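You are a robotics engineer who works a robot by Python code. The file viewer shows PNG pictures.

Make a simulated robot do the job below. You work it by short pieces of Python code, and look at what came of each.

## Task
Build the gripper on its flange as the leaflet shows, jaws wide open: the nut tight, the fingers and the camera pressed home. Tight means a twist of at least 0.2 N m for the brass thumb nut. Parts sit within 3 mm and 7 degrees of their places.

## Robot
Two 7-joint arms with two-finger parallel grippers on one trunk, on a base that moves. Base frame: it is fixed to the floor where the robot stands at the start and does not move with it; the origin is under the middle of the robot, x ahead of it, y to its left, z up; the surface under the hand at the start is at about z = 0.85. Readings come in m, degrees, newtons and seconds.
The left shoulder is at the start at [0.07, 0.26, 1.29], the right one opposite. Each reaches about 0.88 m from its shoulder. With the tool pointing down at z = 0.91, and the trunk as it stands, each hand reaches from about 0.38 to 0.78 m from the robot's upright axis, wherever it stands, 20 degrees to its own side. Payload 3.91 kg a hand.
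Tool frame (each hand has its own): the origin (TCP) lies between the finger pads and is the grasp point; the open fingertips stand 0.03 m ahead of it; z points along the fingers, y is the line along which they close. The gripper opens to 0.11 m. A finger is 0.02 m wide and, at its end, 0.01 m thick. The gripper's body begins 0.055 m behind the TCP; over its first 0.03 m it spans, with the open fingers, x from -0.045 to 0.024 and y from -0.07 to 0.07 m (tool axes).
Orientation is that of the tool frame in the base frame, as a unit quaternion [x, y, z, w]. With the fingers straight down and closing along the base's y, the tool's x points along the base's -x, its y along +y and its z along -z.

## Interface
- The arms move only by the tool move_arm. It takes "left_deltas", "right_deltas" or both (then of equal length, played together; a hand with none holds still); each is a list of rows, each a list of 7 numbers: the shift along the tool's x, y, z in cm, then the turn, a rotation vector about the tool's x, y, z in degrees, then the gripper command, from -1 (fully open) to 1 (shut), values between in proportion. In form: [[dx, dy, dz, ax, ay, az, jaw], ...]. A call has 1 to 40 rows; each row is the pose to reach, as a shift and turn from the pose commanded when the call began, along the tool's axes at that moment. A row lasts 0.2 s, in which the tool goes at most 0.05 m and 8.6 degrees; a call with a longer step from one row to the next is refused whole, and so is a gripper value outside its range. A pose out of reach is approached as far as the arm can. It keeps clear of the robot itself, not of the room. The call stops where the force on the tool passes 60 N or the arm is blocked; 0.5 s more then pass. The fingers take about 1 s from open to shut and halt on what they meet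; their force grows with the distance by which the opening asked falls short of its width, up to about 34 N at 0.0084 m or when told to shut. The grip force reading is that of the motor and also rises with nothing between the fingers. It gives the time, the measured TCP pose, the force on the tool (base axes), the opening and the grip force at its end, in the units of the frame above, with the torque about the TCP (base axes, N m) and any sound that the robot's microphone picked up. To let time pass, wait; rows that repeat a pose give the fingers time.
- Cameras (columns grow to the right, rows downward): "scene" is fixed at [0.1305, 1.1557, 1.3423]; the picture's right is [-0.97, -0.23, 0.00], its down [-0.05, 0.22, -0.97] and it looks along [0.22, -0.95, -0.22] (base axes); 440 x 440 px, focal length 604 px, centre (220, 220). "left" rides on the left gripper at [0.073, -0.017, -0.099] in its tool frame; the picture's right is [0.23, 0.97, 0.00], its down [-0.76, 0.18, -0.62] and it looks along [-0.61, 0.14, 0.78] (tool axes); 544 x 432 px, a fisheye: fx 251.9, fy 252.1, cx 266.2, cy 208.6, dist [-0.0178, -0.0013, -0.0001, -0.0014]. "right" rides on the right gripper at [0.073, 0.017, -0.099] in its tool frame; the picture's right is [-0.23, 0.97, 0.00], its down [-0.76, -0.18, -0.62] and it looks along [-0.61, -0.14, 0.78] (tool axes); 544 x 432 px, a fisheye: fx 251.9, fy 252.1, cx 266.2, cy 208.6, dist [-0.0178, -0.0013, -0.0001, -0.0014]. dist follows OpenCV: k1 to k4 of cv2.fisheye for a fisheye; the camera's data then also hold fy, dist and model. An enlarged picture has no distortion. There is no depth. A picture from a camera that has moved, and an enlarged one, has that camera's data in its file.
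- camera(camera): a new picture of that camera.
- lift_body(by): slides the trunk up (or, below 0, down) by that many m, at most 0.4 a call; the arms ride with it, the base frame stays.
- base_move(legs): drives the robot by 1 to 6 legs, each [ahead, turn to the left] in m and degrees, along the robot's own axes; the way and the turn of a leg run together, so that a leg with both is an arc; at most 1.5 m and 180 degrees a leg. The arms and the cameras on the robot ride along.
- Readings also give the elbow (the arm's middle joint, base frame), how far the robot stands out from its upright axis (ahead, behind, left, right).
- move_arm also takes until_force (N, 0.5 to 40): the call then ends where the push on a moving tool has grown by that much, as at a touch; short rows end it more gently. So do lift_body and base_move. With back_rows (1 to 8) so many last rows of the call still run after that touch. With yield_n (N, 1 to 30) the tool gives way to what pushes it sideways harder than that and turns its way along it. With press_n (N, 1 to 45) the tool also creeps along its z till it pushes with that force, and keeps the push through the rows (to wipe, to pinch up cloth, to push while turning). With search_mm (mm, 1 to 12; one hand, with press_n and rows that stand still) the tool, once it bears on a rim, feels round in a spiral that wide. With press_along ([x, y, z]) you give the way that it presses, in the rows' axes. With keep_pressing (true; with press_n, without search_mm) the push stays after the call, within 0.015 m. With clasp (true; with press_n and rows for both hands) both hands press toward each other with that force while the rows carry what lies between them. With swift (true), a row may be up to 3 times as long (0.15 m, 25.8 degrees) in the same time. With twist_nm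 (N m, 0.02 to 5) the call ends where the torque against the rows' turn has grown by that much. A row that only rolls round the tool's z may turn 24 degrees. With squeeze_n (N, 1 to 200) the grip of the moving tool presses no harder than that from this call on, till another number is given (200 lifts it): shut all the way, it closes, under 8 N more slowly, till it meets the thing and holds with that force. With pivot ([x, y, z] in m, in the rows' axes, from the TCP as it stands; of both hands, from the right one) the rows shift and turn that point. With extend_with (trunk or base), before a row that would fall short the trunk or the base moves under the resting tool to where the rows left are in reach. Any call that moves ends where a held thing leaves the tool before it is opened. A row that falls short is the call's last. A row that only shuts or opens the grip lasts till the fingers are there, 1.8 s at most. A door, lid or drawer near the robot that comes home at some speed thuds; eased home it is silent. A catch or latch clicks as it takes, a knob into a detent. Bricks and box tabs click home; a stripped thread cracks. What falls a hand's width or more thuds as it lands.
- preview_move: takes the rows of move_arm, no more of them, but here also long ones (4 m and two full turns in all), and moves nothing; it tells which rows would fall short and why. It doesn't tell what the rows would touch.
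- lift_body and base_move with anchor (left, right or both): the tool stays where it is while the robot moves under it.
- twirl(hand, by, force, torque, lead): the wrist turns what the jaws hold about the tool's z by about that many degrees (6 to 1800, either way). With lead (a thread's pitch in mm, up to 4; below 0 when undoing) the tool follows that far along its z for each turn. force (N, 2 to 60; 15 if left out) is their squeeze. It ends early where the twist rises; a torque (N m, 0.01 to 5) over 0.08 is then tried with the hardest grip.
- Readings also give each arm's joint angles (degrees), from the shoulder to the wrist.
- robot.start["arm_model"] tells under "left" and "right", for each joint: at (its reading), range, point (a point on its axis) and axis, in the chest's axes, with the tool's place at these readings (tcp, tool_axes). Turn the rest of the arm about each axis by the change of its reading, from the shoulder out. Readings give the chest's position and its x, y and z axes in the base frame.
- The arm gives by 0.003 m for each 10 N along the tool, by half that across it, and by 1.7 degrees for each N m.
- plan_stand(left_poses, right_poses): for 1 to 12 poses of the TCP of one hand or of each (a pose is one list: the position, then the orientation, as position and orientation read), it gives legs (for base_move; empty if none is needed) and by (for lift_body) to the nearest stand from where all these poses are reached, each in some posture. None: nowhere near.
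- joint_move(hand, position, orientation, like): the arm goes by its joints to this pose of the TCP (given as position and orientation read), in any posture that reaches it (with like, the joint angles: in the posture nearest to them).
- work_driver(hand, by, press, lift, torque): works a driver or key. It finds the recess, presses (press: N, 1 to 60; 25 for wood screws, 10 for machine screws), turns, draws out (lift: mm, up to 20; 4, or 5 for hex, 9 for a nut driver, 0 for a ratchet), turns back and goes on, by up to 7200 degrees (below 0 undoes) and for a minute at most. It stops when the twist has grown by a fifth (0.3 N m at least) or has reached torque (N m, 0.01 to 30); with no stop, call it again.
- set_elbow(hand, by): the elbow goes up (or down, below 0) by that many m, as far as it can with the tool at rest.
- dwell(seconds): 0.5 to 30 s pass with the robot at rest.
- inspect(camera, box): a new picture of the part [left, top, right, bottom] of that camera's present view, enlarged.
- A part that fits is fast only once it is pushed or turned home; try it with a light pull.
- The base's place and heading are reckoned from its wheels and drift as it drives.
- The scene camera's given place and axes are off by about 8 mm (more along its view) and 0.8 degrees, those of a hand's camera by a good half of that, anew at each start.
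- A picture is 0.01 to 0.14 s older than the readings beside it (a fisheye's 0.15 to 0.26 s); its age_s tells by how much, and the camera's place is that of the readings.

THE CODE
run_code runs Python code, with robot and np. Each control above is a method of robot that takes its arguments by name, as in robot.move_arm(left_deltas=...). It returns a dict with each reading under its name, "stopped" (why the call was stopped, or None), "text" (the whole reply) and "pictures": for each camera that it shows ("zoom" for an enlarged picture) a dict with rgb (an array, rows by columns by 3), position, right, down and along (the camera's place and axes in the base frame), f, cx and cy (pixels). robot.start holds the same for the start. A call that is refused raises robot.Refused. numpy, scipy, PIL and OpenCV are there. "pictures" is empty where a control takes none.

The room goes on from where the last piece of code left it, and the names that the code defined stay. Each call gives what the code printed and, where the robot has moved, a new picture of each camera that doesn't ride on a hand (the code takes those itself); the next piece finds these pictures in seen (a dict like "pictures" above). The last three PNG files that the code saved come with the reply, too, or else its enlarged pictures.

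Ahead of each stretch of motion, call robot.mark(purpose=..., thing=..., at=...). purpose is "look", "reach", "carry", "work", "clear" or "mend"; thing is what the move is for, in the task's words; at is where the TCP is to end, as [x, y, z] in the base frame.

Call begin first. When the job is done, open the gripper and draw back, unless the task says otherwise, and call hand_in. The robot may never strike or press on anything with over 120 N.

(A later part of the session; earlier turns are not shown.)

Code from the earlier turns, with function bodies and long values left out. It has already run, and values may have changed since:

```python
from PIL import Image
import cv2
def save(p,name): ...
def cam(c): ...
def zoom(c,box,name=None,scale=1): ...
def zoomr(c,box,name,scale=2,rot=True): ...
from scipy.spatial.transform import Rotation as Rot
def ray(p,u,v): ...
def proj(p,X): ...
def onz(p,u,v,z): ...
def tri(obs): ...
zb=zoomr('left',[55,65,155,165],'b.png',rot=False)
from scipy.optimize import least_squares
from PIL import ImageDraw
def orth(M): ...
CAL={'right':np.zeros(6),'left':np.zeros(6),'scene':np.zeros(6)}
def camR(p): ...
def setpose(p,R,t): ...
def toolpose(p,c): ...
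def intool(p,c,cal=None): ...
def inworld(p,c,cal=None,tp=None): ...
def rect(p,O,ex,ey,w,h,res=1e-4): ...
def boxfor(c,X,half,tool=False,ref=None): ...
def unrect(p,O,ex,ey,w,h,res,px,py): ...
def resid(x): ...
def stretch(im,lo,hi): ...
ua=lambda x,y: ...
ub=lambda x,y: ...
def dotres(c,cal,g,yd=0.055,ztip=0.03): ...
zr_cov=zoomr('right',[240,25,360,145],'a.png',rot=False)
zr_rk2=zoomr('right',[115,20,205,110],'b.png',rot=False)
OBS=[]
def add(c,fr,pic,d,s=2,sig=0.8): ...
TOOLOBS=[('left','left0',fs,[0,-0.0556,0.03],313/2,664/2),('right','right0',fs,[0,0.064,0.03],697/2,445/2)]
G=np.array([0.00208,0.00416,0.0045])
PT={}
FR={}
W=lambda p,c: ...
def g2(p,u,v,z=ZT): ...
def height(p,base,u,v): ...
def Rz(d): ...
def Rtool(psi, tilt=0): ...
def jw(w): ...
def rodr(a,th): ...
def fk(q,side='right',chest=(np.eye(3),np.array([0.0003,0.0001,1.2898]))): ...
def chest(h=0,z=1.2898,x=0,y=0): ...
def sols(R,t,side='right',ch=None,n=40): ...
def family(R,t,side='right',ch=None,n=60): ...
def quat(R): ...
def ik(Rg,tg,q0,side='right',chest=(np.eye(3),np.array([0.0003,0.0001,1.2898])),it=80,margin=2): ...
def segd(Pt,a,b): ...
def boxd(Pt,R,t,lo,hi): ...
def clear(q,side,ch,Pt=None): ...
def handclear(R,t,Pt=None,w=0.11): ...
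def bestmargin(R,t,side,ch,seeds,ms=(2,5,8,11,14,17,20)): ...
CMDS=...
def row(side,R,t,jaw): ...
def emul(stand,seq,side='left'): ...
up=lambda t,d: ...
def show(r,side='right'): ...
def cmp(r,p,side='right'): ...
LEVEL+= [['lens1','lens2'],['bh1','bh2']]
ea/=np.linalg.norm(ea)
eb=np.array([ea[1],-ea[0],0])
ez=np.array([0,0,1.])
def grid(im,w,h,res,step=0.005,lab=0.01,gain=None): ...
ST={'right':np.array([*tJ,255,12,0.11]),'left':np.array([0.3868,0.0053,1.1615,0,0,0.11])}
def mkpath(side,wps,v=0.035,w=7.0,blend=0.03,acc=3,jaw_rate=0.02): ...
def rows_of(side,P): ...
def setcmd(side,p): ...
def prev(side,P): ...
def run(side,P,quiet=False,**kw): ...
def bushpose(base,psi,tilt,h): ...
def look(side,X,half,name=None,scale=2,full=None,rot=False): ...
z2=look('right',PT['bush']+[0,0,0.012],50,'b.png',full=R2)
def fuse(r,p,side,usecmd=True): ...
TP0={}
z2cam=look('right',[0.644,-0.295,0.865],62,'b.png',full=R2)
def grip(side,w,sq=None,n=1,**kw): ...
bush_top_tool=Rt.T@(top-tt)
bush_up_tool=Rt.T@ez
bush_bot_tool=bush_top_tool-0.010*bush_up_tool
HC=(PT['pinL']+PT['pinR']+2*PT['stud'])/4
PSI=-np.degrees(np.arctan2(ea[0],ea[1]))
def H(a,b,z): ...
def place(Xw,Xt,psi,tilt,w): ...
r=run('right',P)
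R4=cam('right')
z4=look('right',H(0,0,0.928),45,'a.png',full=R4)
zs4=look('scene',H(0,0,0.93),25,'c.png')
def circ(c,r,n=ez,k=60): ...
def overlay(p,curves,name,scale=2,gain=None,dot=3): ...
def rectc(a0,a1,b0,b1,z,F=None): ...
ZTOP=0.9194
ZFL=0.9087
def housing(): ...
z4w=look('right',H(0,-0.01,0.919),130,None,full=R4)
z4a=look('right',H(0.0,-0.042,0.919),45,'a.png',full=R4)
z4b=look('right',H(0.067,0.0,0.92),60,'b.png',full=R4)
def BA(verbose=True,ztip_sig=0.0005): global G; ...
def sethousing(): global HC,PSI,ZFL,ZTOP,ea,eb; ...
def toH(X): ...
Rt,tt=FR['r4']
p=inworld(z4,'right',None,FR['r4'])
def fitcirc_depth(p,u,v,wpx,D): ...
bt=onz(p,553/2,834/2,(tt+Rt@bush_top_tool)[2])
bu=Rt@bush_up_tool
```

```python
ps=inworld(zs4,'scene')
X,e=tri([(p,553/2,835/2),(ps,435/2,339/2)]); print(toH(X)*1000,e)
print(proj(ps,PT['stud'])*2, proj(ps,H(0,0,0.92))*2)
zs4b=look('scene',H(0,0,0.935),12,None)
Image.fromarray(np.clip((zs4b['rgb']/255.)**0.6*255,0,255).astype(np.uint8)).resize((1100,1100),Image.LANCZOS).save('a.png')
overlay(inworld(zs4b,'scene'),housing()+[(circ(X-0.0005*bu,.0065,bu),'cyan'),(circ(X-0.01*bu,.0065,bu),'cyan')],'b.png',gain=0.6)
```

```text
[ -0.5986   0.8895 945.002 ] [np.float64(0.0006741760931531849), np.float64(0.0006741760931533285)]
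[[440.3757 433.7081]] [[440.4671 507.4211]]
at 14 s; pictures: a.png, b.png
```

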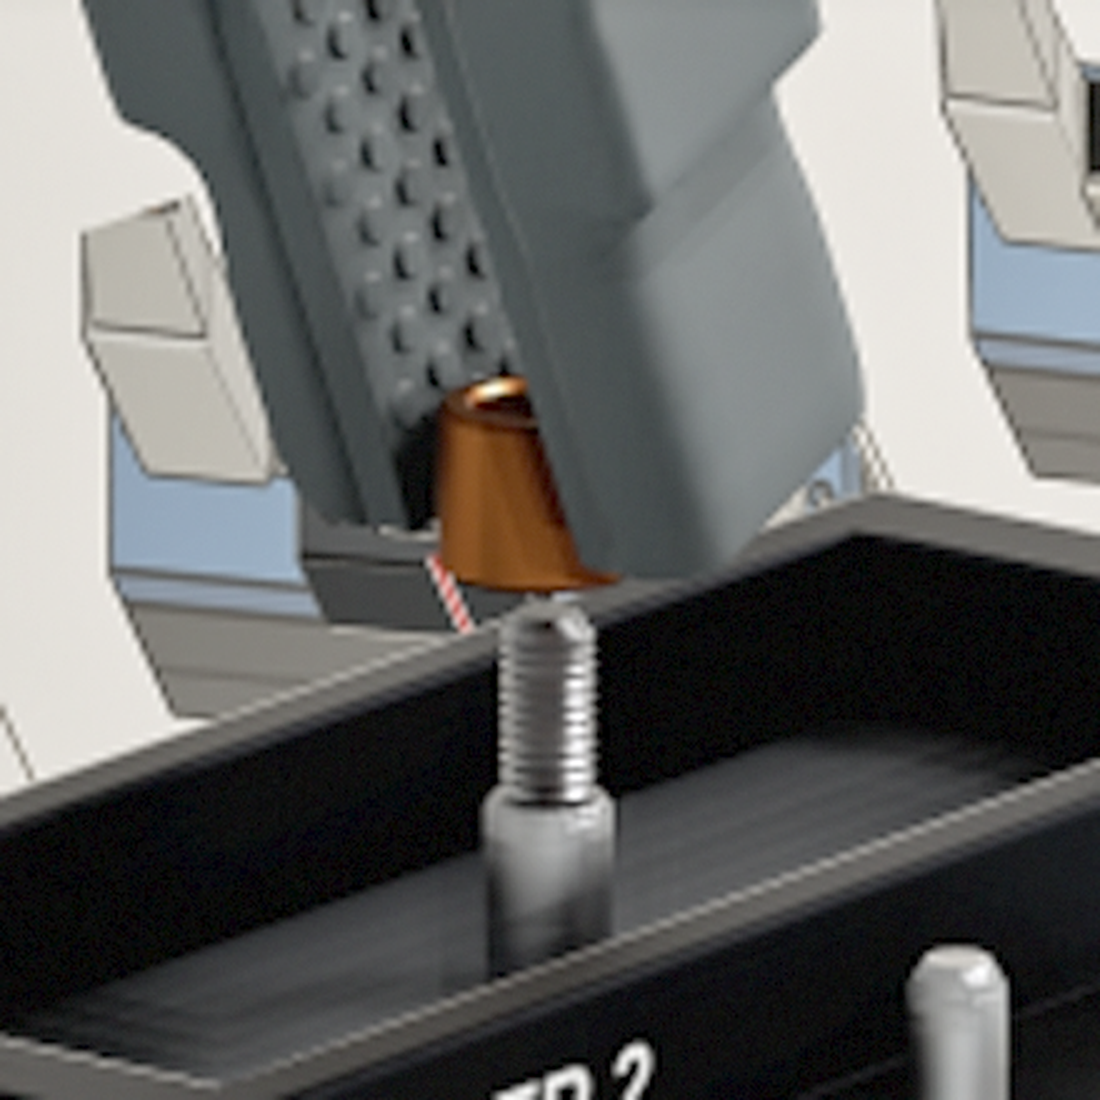

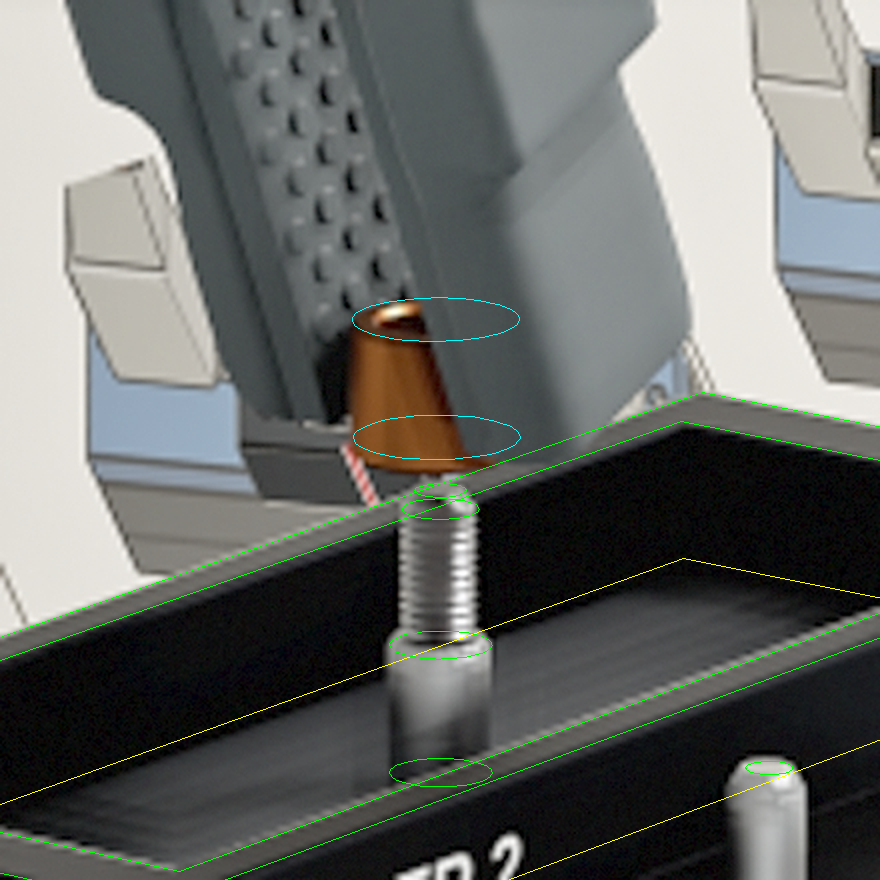

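```python
r=robot.dwell(seconds=0.5); show(r)
R5=cam('right'); cmp(r,R5)
z5=look('right',H(0,0,0.928),45,None,full=R4)
zs5=look('scene',H(0,0,0.935),12,None)
def shift(a,b,box):
    x0,y0,x1,y1=box
    A=cv2.cvtColor(a['rgb'],cv2.COLOR_RGB2GRAY).astype(np.float32)[y0:y1,x0:x1];B=cv2.cvtColor(b['rgb'],cv2.COLOR_RGB2GRAY).astype(np.float32)[y0:y1,x0:x1]
    return cv2.phaseCorrelate(A,B,cv2.createHanningWindow(A.shape[::-1],cv2.CV_32F))
print(z4['cx'],z5['cx'],z4['cy'],z5['cy'],z4['f'],z5['f'])
print(shift(z4,z5,(170,70,320,270)),shift(z4,z5,(170,290,380,480)),shift(zs4b,zs5,(130,20,340,200)))
Image.fromarray(np.hstack([z4['rgb'],z5['rgb']])).save('a.png')
```

```text
stopped: None | clock 14.9
  position [0.4668, -0.2623, 0.9672];  orientation [0.822, 0.534, -0.168, 0.109];  contact_force [0.5, 0.3, -0.9];  ft_torque [0.02, -0.03, -0.02];  gripper_width 0.0116;  finger_force 16.6;  joint angles [103.2, 15.8, -130.5, 103.4, -73.8, 11.4, -74.6];
  chest [0.0004, -0.0, 1.2902]
  extra {'left_mean force': [-0.36, -0.32, -0.09], 'right_mean force': [-0.07, 0.22, -0.06]}
read dt mm [-0.35 -0.88 -0.76] dR deg [-0.08  0.05  0.27]
pic dt mm [ 0.27  1.34 -0.29] dR deg [-0.04  0.16  0.25]
fk dt mm [ 0.03  0.26 -0.5 ] dR deg [-0.05  0.12  0.23]
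225.2 226.3 593.9 593.9 1405.8 1405.8
((2.9783794122885894, 15.37599796754948), 0.9170624087651571) ((1.1401292698722898, 0.17434991837734515), 0.9056879524831418) ((-2.29560767924778, 0.09046042475698357), 0.7952135880788167)
at 15 s; pictures: scene, a.png
```

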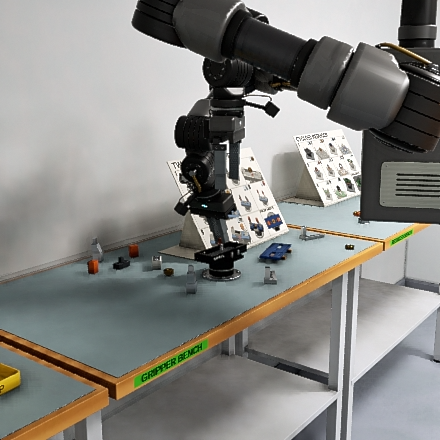

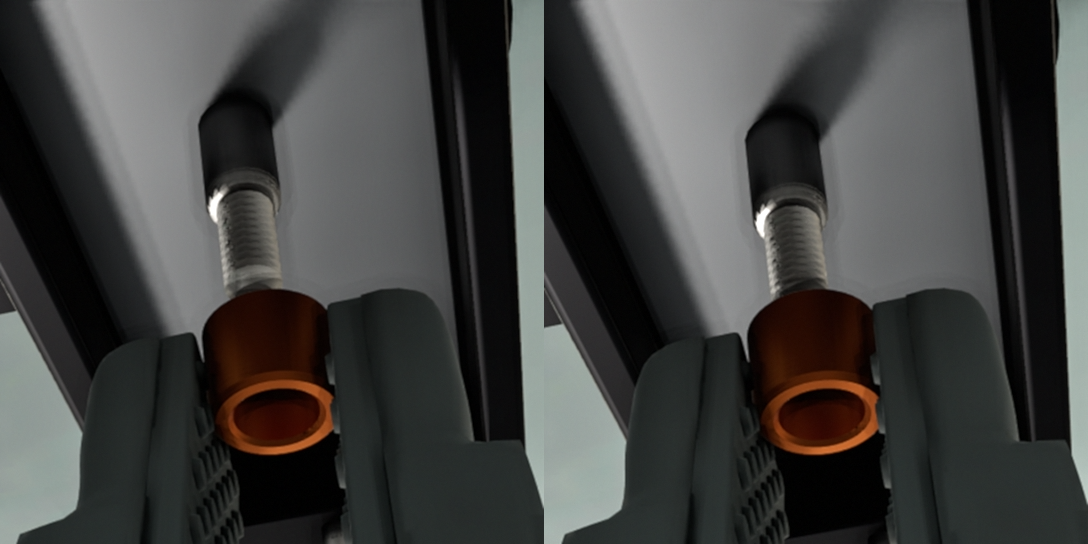

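```python
TP0['r5']=fuse(r,R5,'right')
z5a=look('right',H(0.0,-0.042,0.919),45,'a.png',full=R4)
z5b=look('right',H(0.067,0.0,0.92),60,'b.png',full=R4)
z5c=look('right',H(-0.03,0.0,0.93),40,'c.png',full=R4)
```

```text
at 15 s; pictures: a.png, b.png, c.png
```

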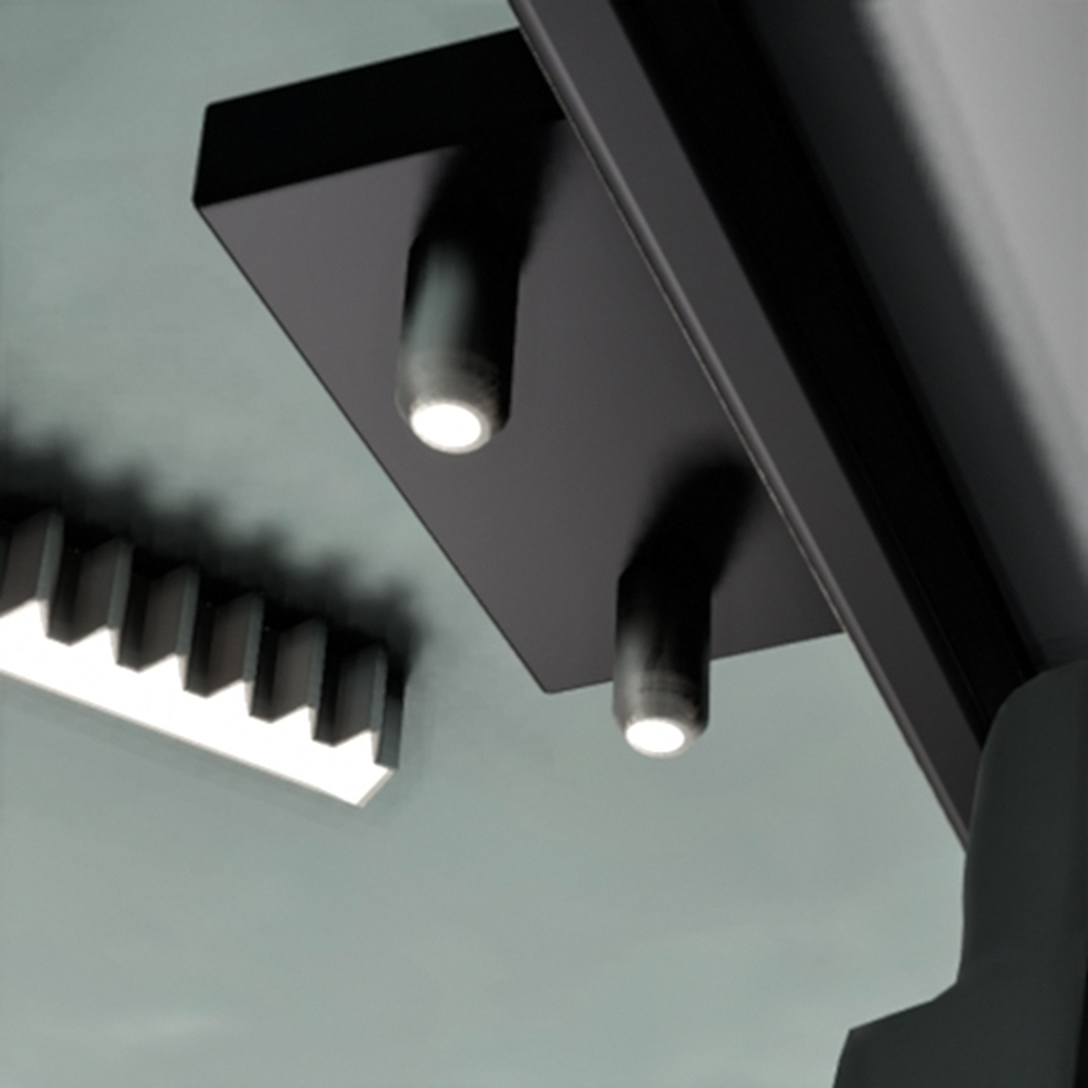

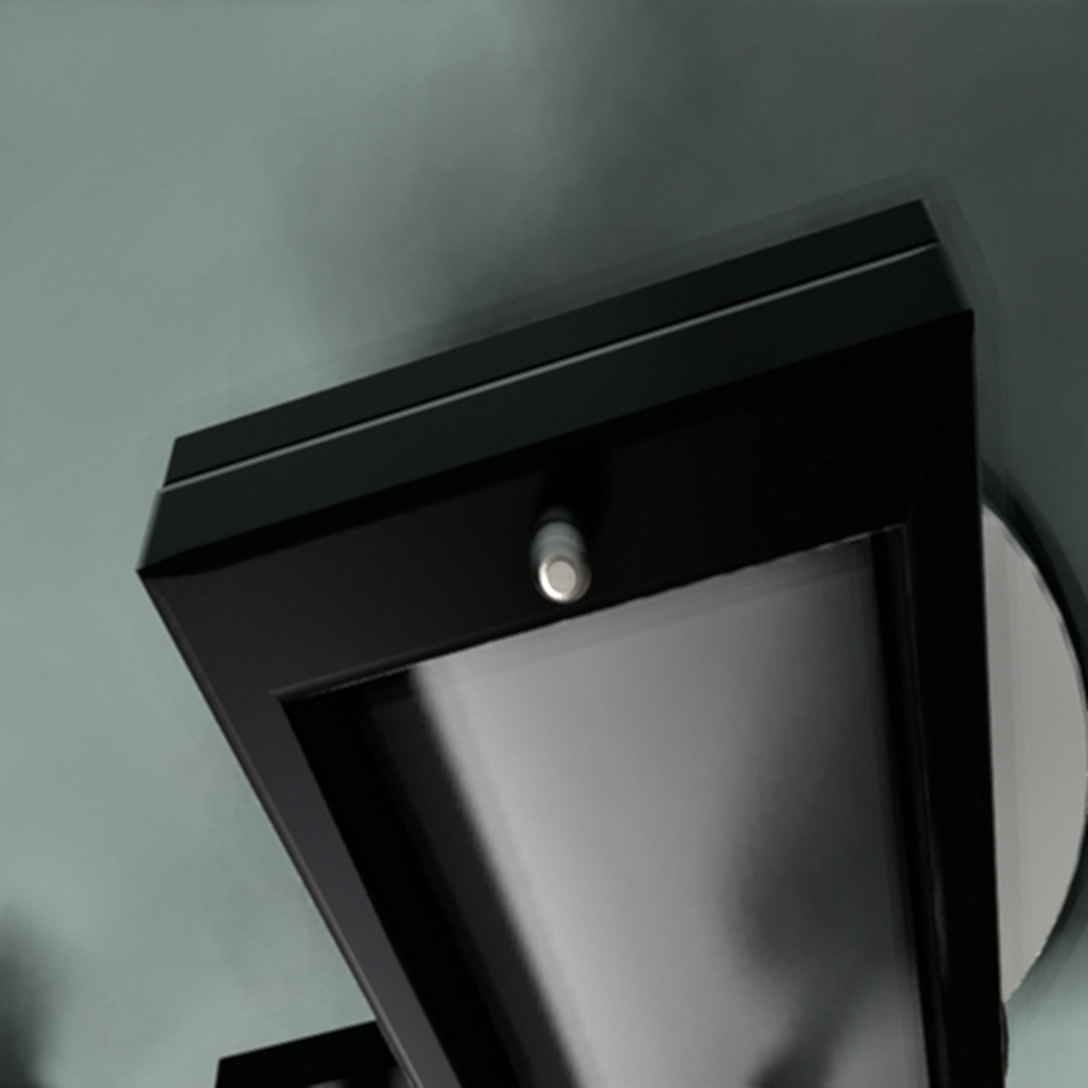

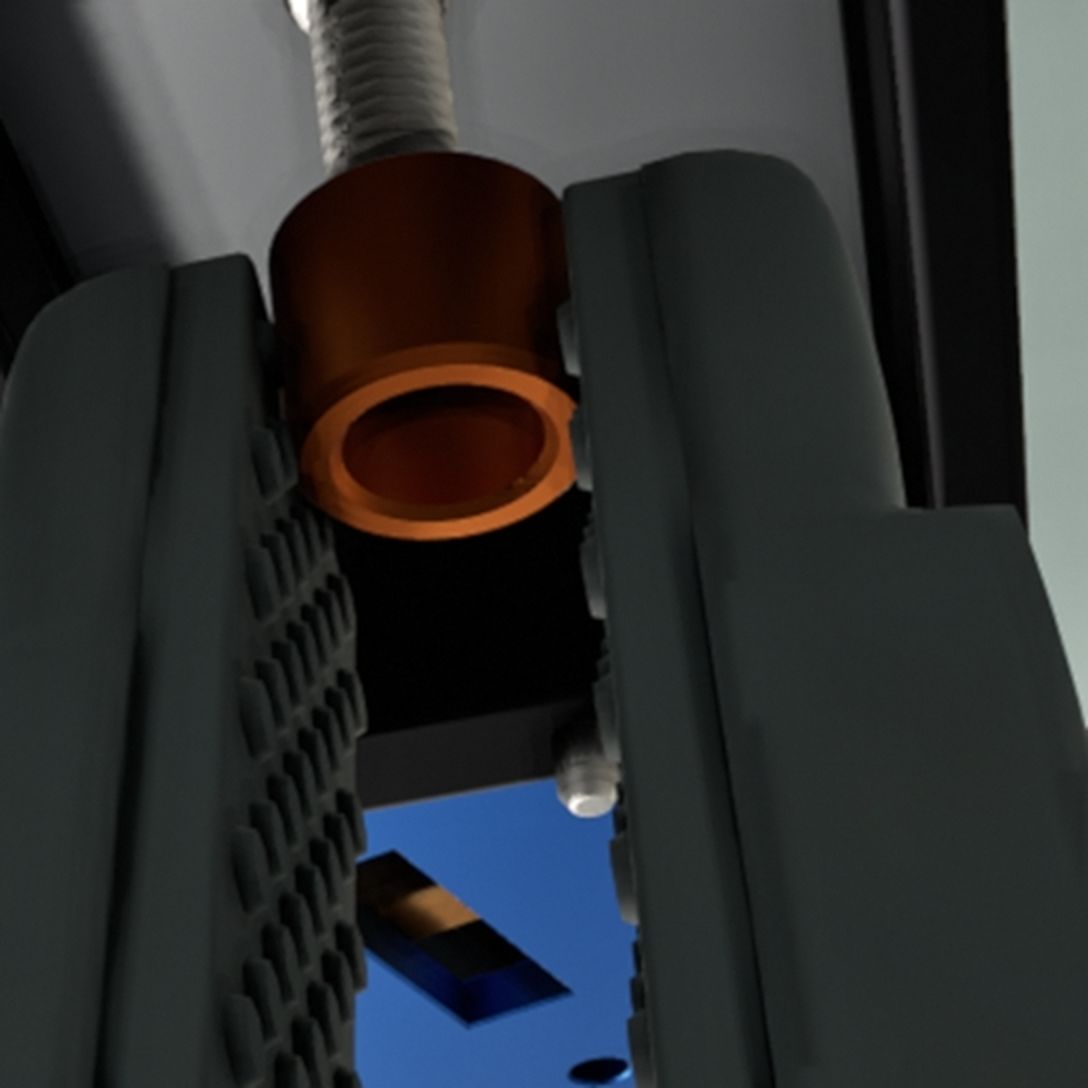

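```python
OBS[:]=[o for o in OBS if o[1] not in('r4','r2')]
add('right','r5',z5a,dict(cpL=(449,426),cpR=(657,736),r1b=(362,807)))
add('right','r5',z5b,dict(pinL=(561,576),cFL=(138,572),cBL=(974,310)))
add('right','r5',z5c,dict(pinR=(587,804),vhC=(599,1070),btop=(443,452)))
add('scene','scene0',zs5,dict(btop=(428,326)),sig=2)
BA()
Rt,tt=FR['r5']; print(toH(PT['btop'])*1000,Rt.T@(PT['btop']-tt),(tt-CMDS['right']['t'])*1000)
bt=PT['btop']; bu=Rt@bush_up_tool
overlay(inworld(z5,'right',None,FR['r5']),housing()+[(circ(bt,.006,bu),'cyan'),(circ(bt,.0047,bu),'cyan'),(circ(bt-0.01*bu,.0065,bu),'cyan')],'a.png',gain=0.7)
overlay(inworld(zs5,'scene'),housing()+[(circ(bt-0.0005*bu,.0065,bu),'cyan'),(circ(bt-0.01*bu,.0065,bu),'cyan')],'b.png',gain=0.6)
```

```text
right [-0.7  -5.22  6.45  7.65  1.29 -0.64] +- [0.28 0.18 0.59 0.96 1.04 0.81]
left [-0.54 -0.24 -1.1   6.71  9.25 -1.55] +- [0.3  0.21 0.61 1.03 1.57 0.91]
scene [  5.98  -6.59 -12.25   4.35  -0.71   1.12] +- [2.   2.51 1.82 0.88 1.47 1.24]
g [2.0874 4.1782 4.4906] 0.05533294073354421 0.030014977018466595 rms 0.4891717383561935
{'left0': array([ 0.64, -0.02,  0.34, -0.5 , -0.36,  0.77]), 'r1': array([-0.69,  0.59, -0.27,  1.04,  0.03, -0.22]), 'r5': array([ 0.6 , -0.33, -0.34, -0.83, -0.03, -0.04]), 'right0': array([-0.3 , -0.25,  0.13, -0.19,  0.35,  0.33])}
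HC [ 0.464  -0.2678  0.    ] -24.353562337593303 0.9191296862914856 0.9309017460334789
[  0.1168   0.8318 944.5568] [ 0.0024 -0.0001  0.0236] [ 0.5834 -0.1886 -0.7175]
at 15 s; pictures: a.png, b.png
```

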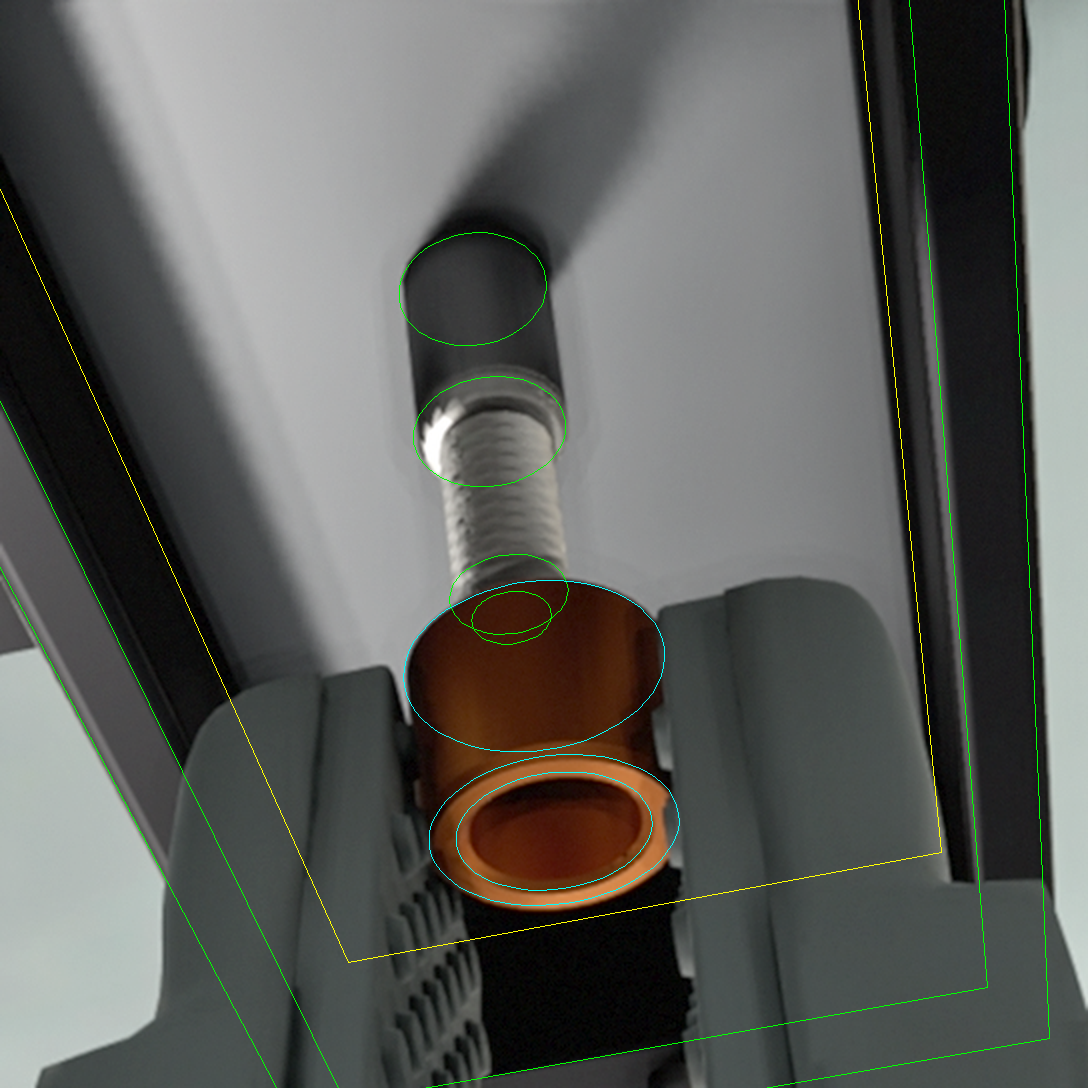

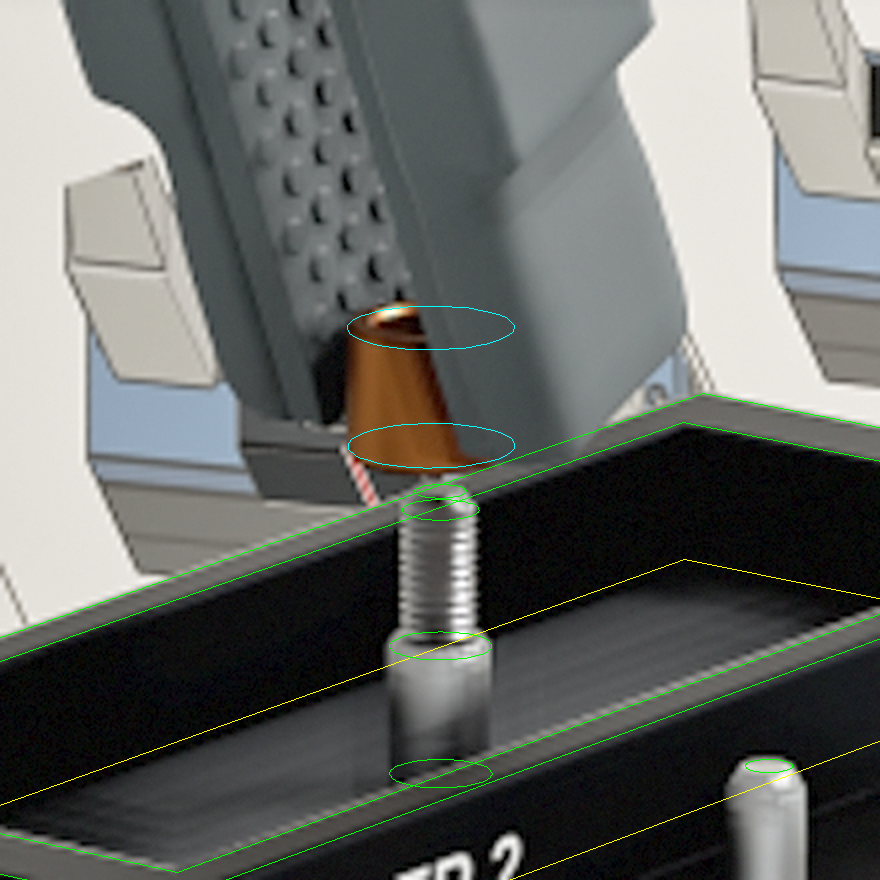

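```python
def meas(r,side):
    chh=(orth(np.array(r['chest axes']).T),np.array(r['chest position']))
    Rf,tf,_,_=fk(r[side+'_joint angles'],side,chh); return (2*tf+np.array(r[side+'_position']))/3
def resync(side,r,zonly=True):
    t=meas(r,side); p=ST[side].copy()
    if zonly: p[2]=t[2]+0.0003
    else: p[:3]=t
    setcmd(side,p); return t
def line(side,d,step=0.004,pre=None):
    s=ST[side].copy(); out=[]
    if pre is not None:
        s[:3]+=pre[:3]; 
        if len(pre)>3: s[3]+=pre[3]
        out.append(s.copy())
    n=max(1,int(np.ceil(np.linalg.norm(d)/step)))
    for k in range(1,n+1):
        q=s.copy(); q[:3]+=np.array(d)*k/n; out.append(q)
    return np.array(out)
z0=ST['right'][2]
P=line('right',[0,0,-0.0265],0.003,pre=-0.00078*eb-0.00005*ea+[0,0,-0.001])
r=run('right',P,until_force=4); print(r['text'].split('left_position')[0])
print('went',(meas(r,'right')[2]-z0)*1000)
if r['stopped']: resync('right',r)
R6=cam('right'); z6=look('right',H(0,0,0.917),45,'a.png',full=R6); zs6=look('scene',H(0,0,0.92),20,'b.png')
```

```text
stopped: None | clock 17.2
  position [0.466, -0.2608, 0.9411];  orientation [0.822, 0.534, -0.168, 0.109];  contact_force [-0.6, 0.2, 2.9];  ft_torque [-0.03, 0.05, 0.01];  gripper_width 0.0116;  finger_force 16.7;  joint angles [99.9, 15.1, -131.4, 101.1, -72.6, 9.0, -75.0];
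  chest [0.0001, -0.0, 1.2902]
  extra {"right joints allow a turn about the tool's z of": [250.0, -100.0]}
clock: 17.2

went -27.0548970600043
at 17 s; pictures: scene, a.png, b.png
```

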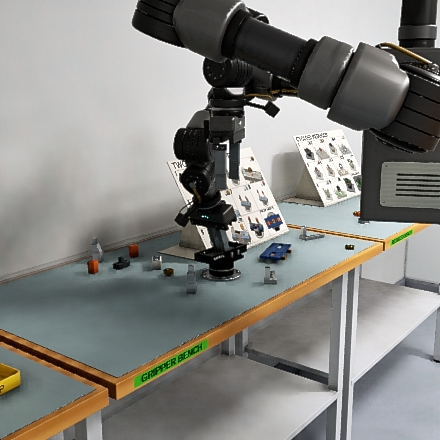

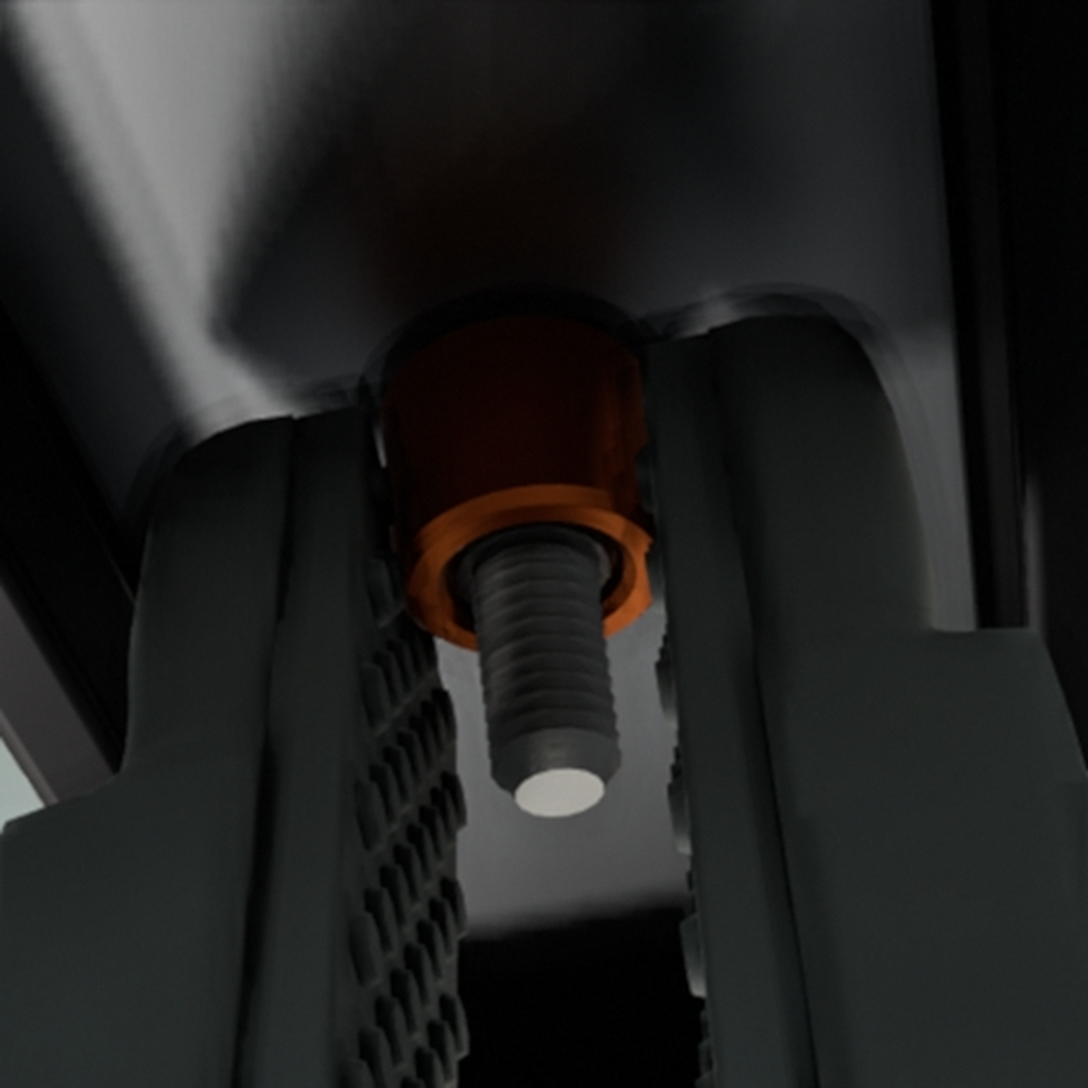

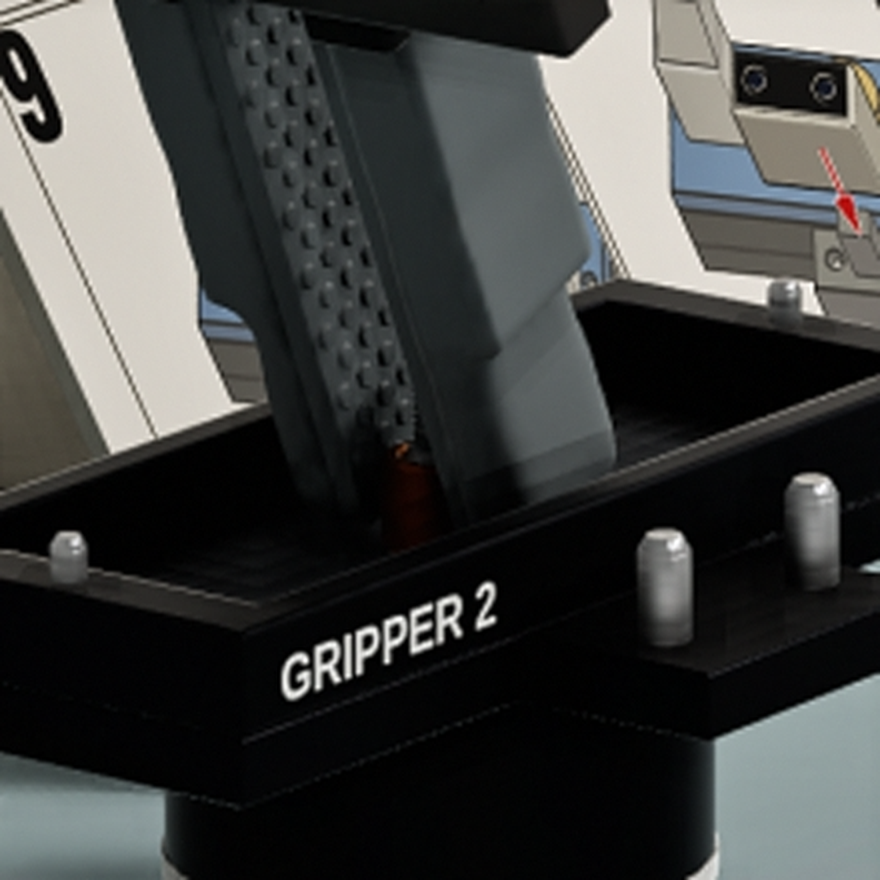

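```python
def frame2(o,ang):
    c,s=np.cos(np.radians(ang)),np.sin(np.radians(ang)); a=np.array([-s,c,0]); b=np.array([c,s,0])   # a: turned y, b: turned x
    o=np.array([o[0],o[1],0.]); F=lambda x,y,z:o+x*a+y*b+np.array([0,0,z]); F.a=a;F.b=b;F.o=o;F.ang=ang; return F
d=PT['r1a']-PT['r1b']; ang1=np.degrees(np.arctan2(-d[0],d[1])); print(ang1,np.linalg.norm(d),PT['r1a'],PT['r1p'],PT['r2p'],PT['r2a'])
F1=frame2(PT['r1p'],ang1); F2=frame2(PT['r2p'],-42)
A=grid(rect(inworld(zb,'left',None,FR['left0']),F1(-0.03,-0.008,PT['r1a'][2]),-F1.a,-F1.b,0.1,0.05,8e-5),0.1,0.05,8e-5,0.001,0.01)
B=grid(rect(inworld(zr_rk2,'right',None,FR['right0']),F2(-0.03,-0.008,PT['r2a'][2]),-F2.a,-F2.b,0.1,0.05,8e-5),0.1,0.05,8e-5,0.001,0.01)
Image.fromarray(np.vstack([np.array(A),np.array(B)])).save('a.png')
d=PT['vhL']-PT['vhR']; angv=np.degrees(np.arctan2(-d[0],d[1])); print(angv,np.linalg.norm(d))
FV=frame2(PT['vhC'],angv)
grid(rect(inworld(zr_cov,'right',None,FR['right0']),FV(0,0,PT['vhC'][2]),-FV.a,-FV.b,0.16,0.09,1e-4),0.16,0.09,1e-4,0.001,0.01,gain=0.6).save('b.png')
A=grid(rect(inworld(zb,'left',None,FR['left0']),F1(0,0,PT['r1p'][2]),-F1.a,-F1.b,0.03,0.03,5e-5),0.03,0.03,5e-5,0.001,0.005)
B=grid(rect(inworld(zr_rk2,'right',None,FR['right0']),F2(0,0,PT['r2p'][2]),-F2.a,-F2.b,0.03,0.03,5e-5),0.03,0.03,5e-5,0.001,0.005)
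Image.fromarray(np.hstack([np.array(A),np.array(B)])).save('c.png')
```

```text
11.410248085193013 0.07492048978870698 [ 0.3189 -0.2291  0.8603] [ 0.342  -0.2329  0.8898] [ 0.2969 -0.6708  0.8898] [ 0.2879 -0.6493  0.8604]
-6.133187431335895 0.13412199618789383
at 17 s; pictures: a.png, b.png, c.png
```

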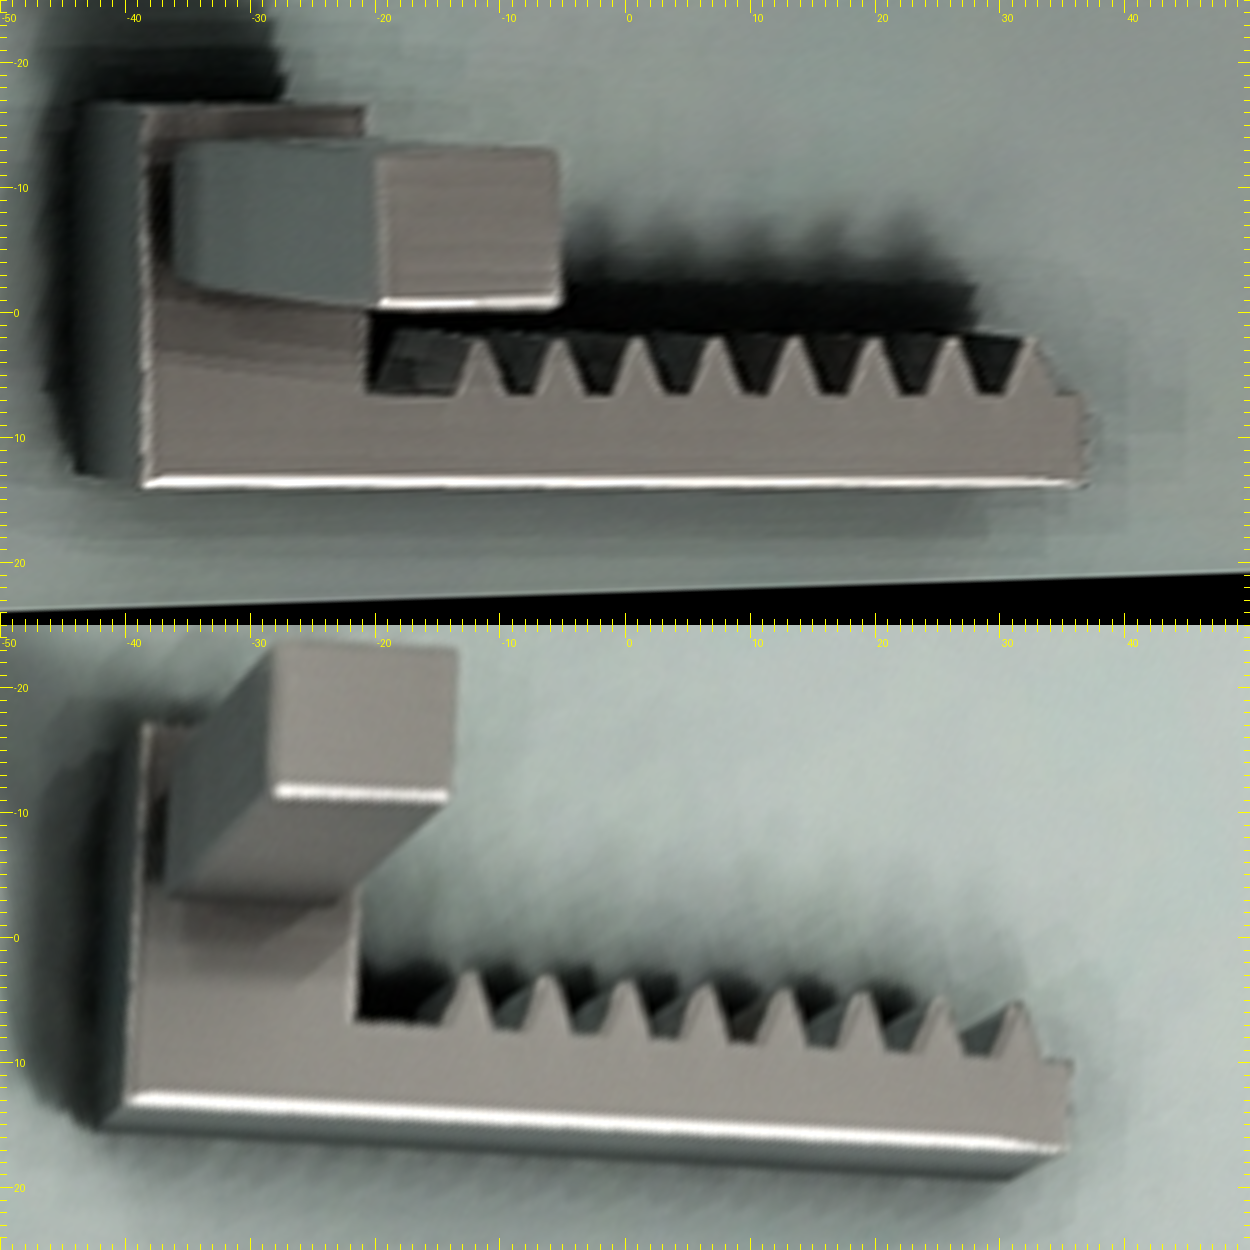

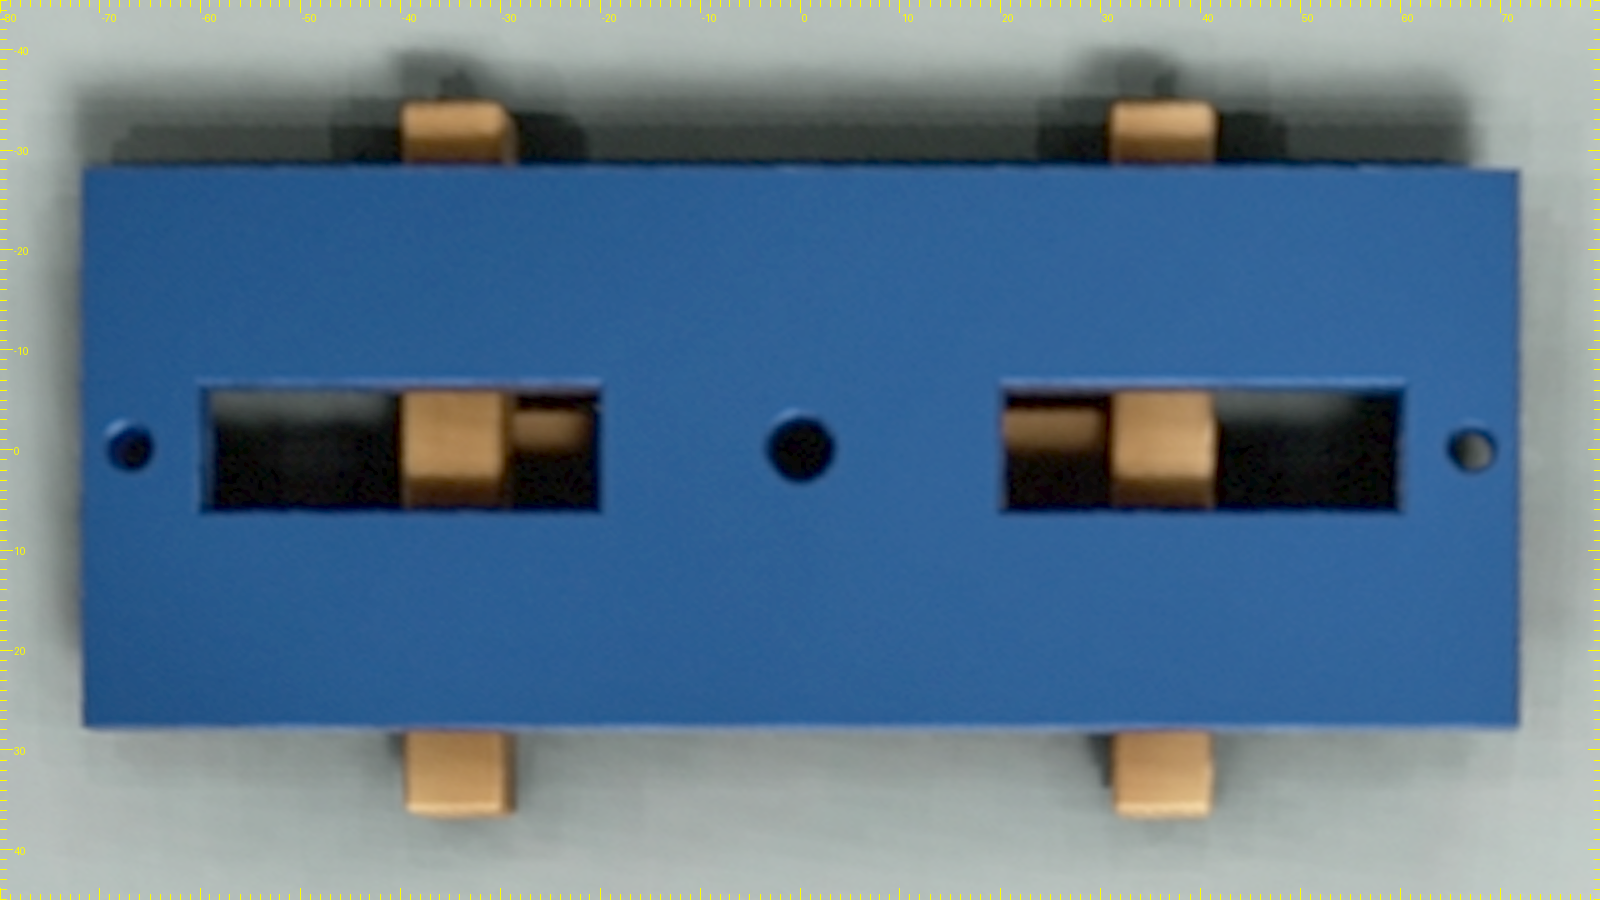

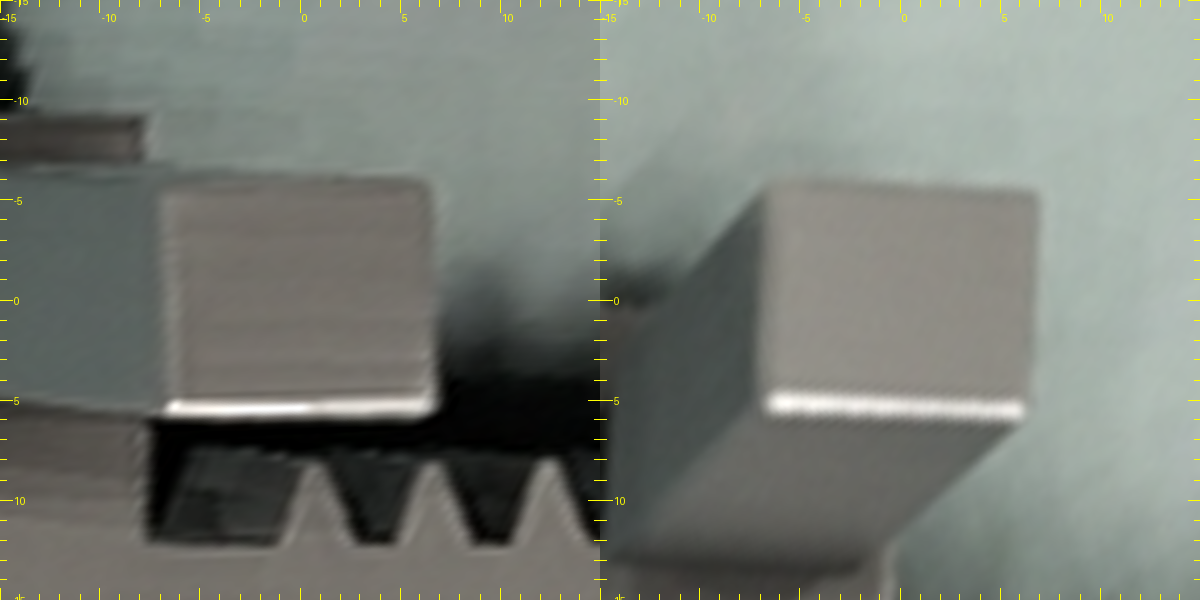

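```python
def hold(P,n=2): return np.vstack([P]+[P[-1:]]*n)
s=ST['right'].copy()
psi1=ang1+90
hv=np.r_[PT['r1p'][:2],0.935,psi1,0,0.032]
s0=s.copy(); s0[5]=0.0185
s1=s0.copy(); s1[2]+=0.05; s1[3]-=2
old=ST['right'].copy(); ST['right']=s0
P=mkpath('right',[s1,np.r_[hv[:2],0.975,psi1+12,0,0.032],hv],blend=[0.022,0.025],w=8.0); ST['right']=old
P=hold(np.vstack([s0,s0,P]))
print(len(P),prev('right',P))
robot.mark(purpose='clear',thing='bush',at=[float(x) for x in s1[:3]])
r=run('right',P[:6],quiet=True) if False else None
```

```text
26 every row is in reach
at 17 s; pictures: scene
```

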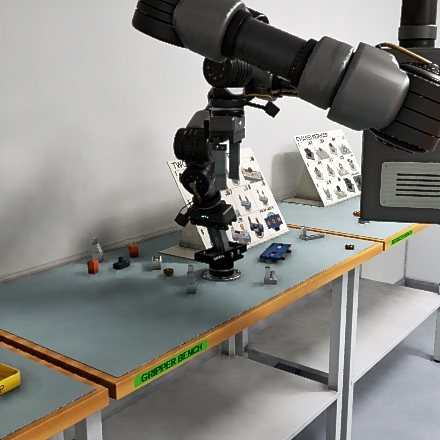

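```python
def release(side,w,rise,thing,nh=0,v=0.02):
    s0=ST[side].copy(); s0[5]=w; s1=s0.copy(); s1[2]+=rise
    robot.mark(purpose='clear',thing=thing,at=[float(x) for x in s1[:3]])
    old=ST[side].copy(); ST[side]=s0; P=mkpath(side,[s1],v=v,acc=2); ST[side]=old
    return run(side,hold(np.vstack([s0,P]),nh))
r=release('right',0.0185,0.038,'bush')
zs=look('scene',H(0,0,0.92),20,'c.png')
P=hold(mkpath('right',[np.r_[hv[:2],0.985,psi1+12,0,0.032],hv],blend=[0.03],w=8.0))
robot.mark(purpose='reach',thing='rack',at=[float(hv[0]),float(hv[1]),0.896])
print(prev('right',P)); r=run('right',P)
R7=cam('right'); cmp(r,R7); TP0['r7']=fuse(r,R7,'right'); save(R7,'a.png')
z7=look('right',F1(-0.025,-0.008,0.868),75,'b.png',full=R7)
```

```text
stopped: None | clock 18.8
  position [0.4663, -0.2615, 0.9782];  orientation [0.822, 0.533, -0.168, 0.11];  contact_force [0.3, -0.7, 0.5];  ft_torque [0.02, -0.01, 0.01];  gripper_width 0.0187;  finger_force 0.1;  joint angles [104.8, 15.9, -130.4, 104.5, -74.0, 12.4, -74.1];
  chest [0.0006, 0.0005, 1.2887]
  extra {"right joints allow a turn about the tool's z of": [240.0, -100.0]}
every row is in reach
stopped: None | clock 23.5
  position [0.3423, -0.234, 0.9343];  orientation [0.776, -0.631, 0.0, 0.0];  contact_force [0.4, -0.2, 0.4];  ft_torque [-0.04, -0.03, 0.0];  gripper_width 0.0314;  finger_force 0.0;  joint angles [94.2, 32.0, -121.6, 137.3, -66.6, -18.4, 88.8];
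  chest [-0.0003, -0.0013, 1.2878]
  extra {'left_mean force': [-0.1, 0.05, 0.17], 'right_mean force': [0.05, -0.11, -0.1], "right joints allow a turn about the tool's z of": [80.0, -260.0]}
read dt mm [ 0.27 -1.09 -0.7 ] dR deg [0.   0.   0.36]
pic dt mm [ 0.09 -1.24 -0.02] dR deg [-0.01  0.08  0.25]
fk dt mm [-0.28 -2.05  0.19] dR deg [-0.1   0.09  0.23]
at 24 s; pictures: scene, c.png, a.png, b.png
```

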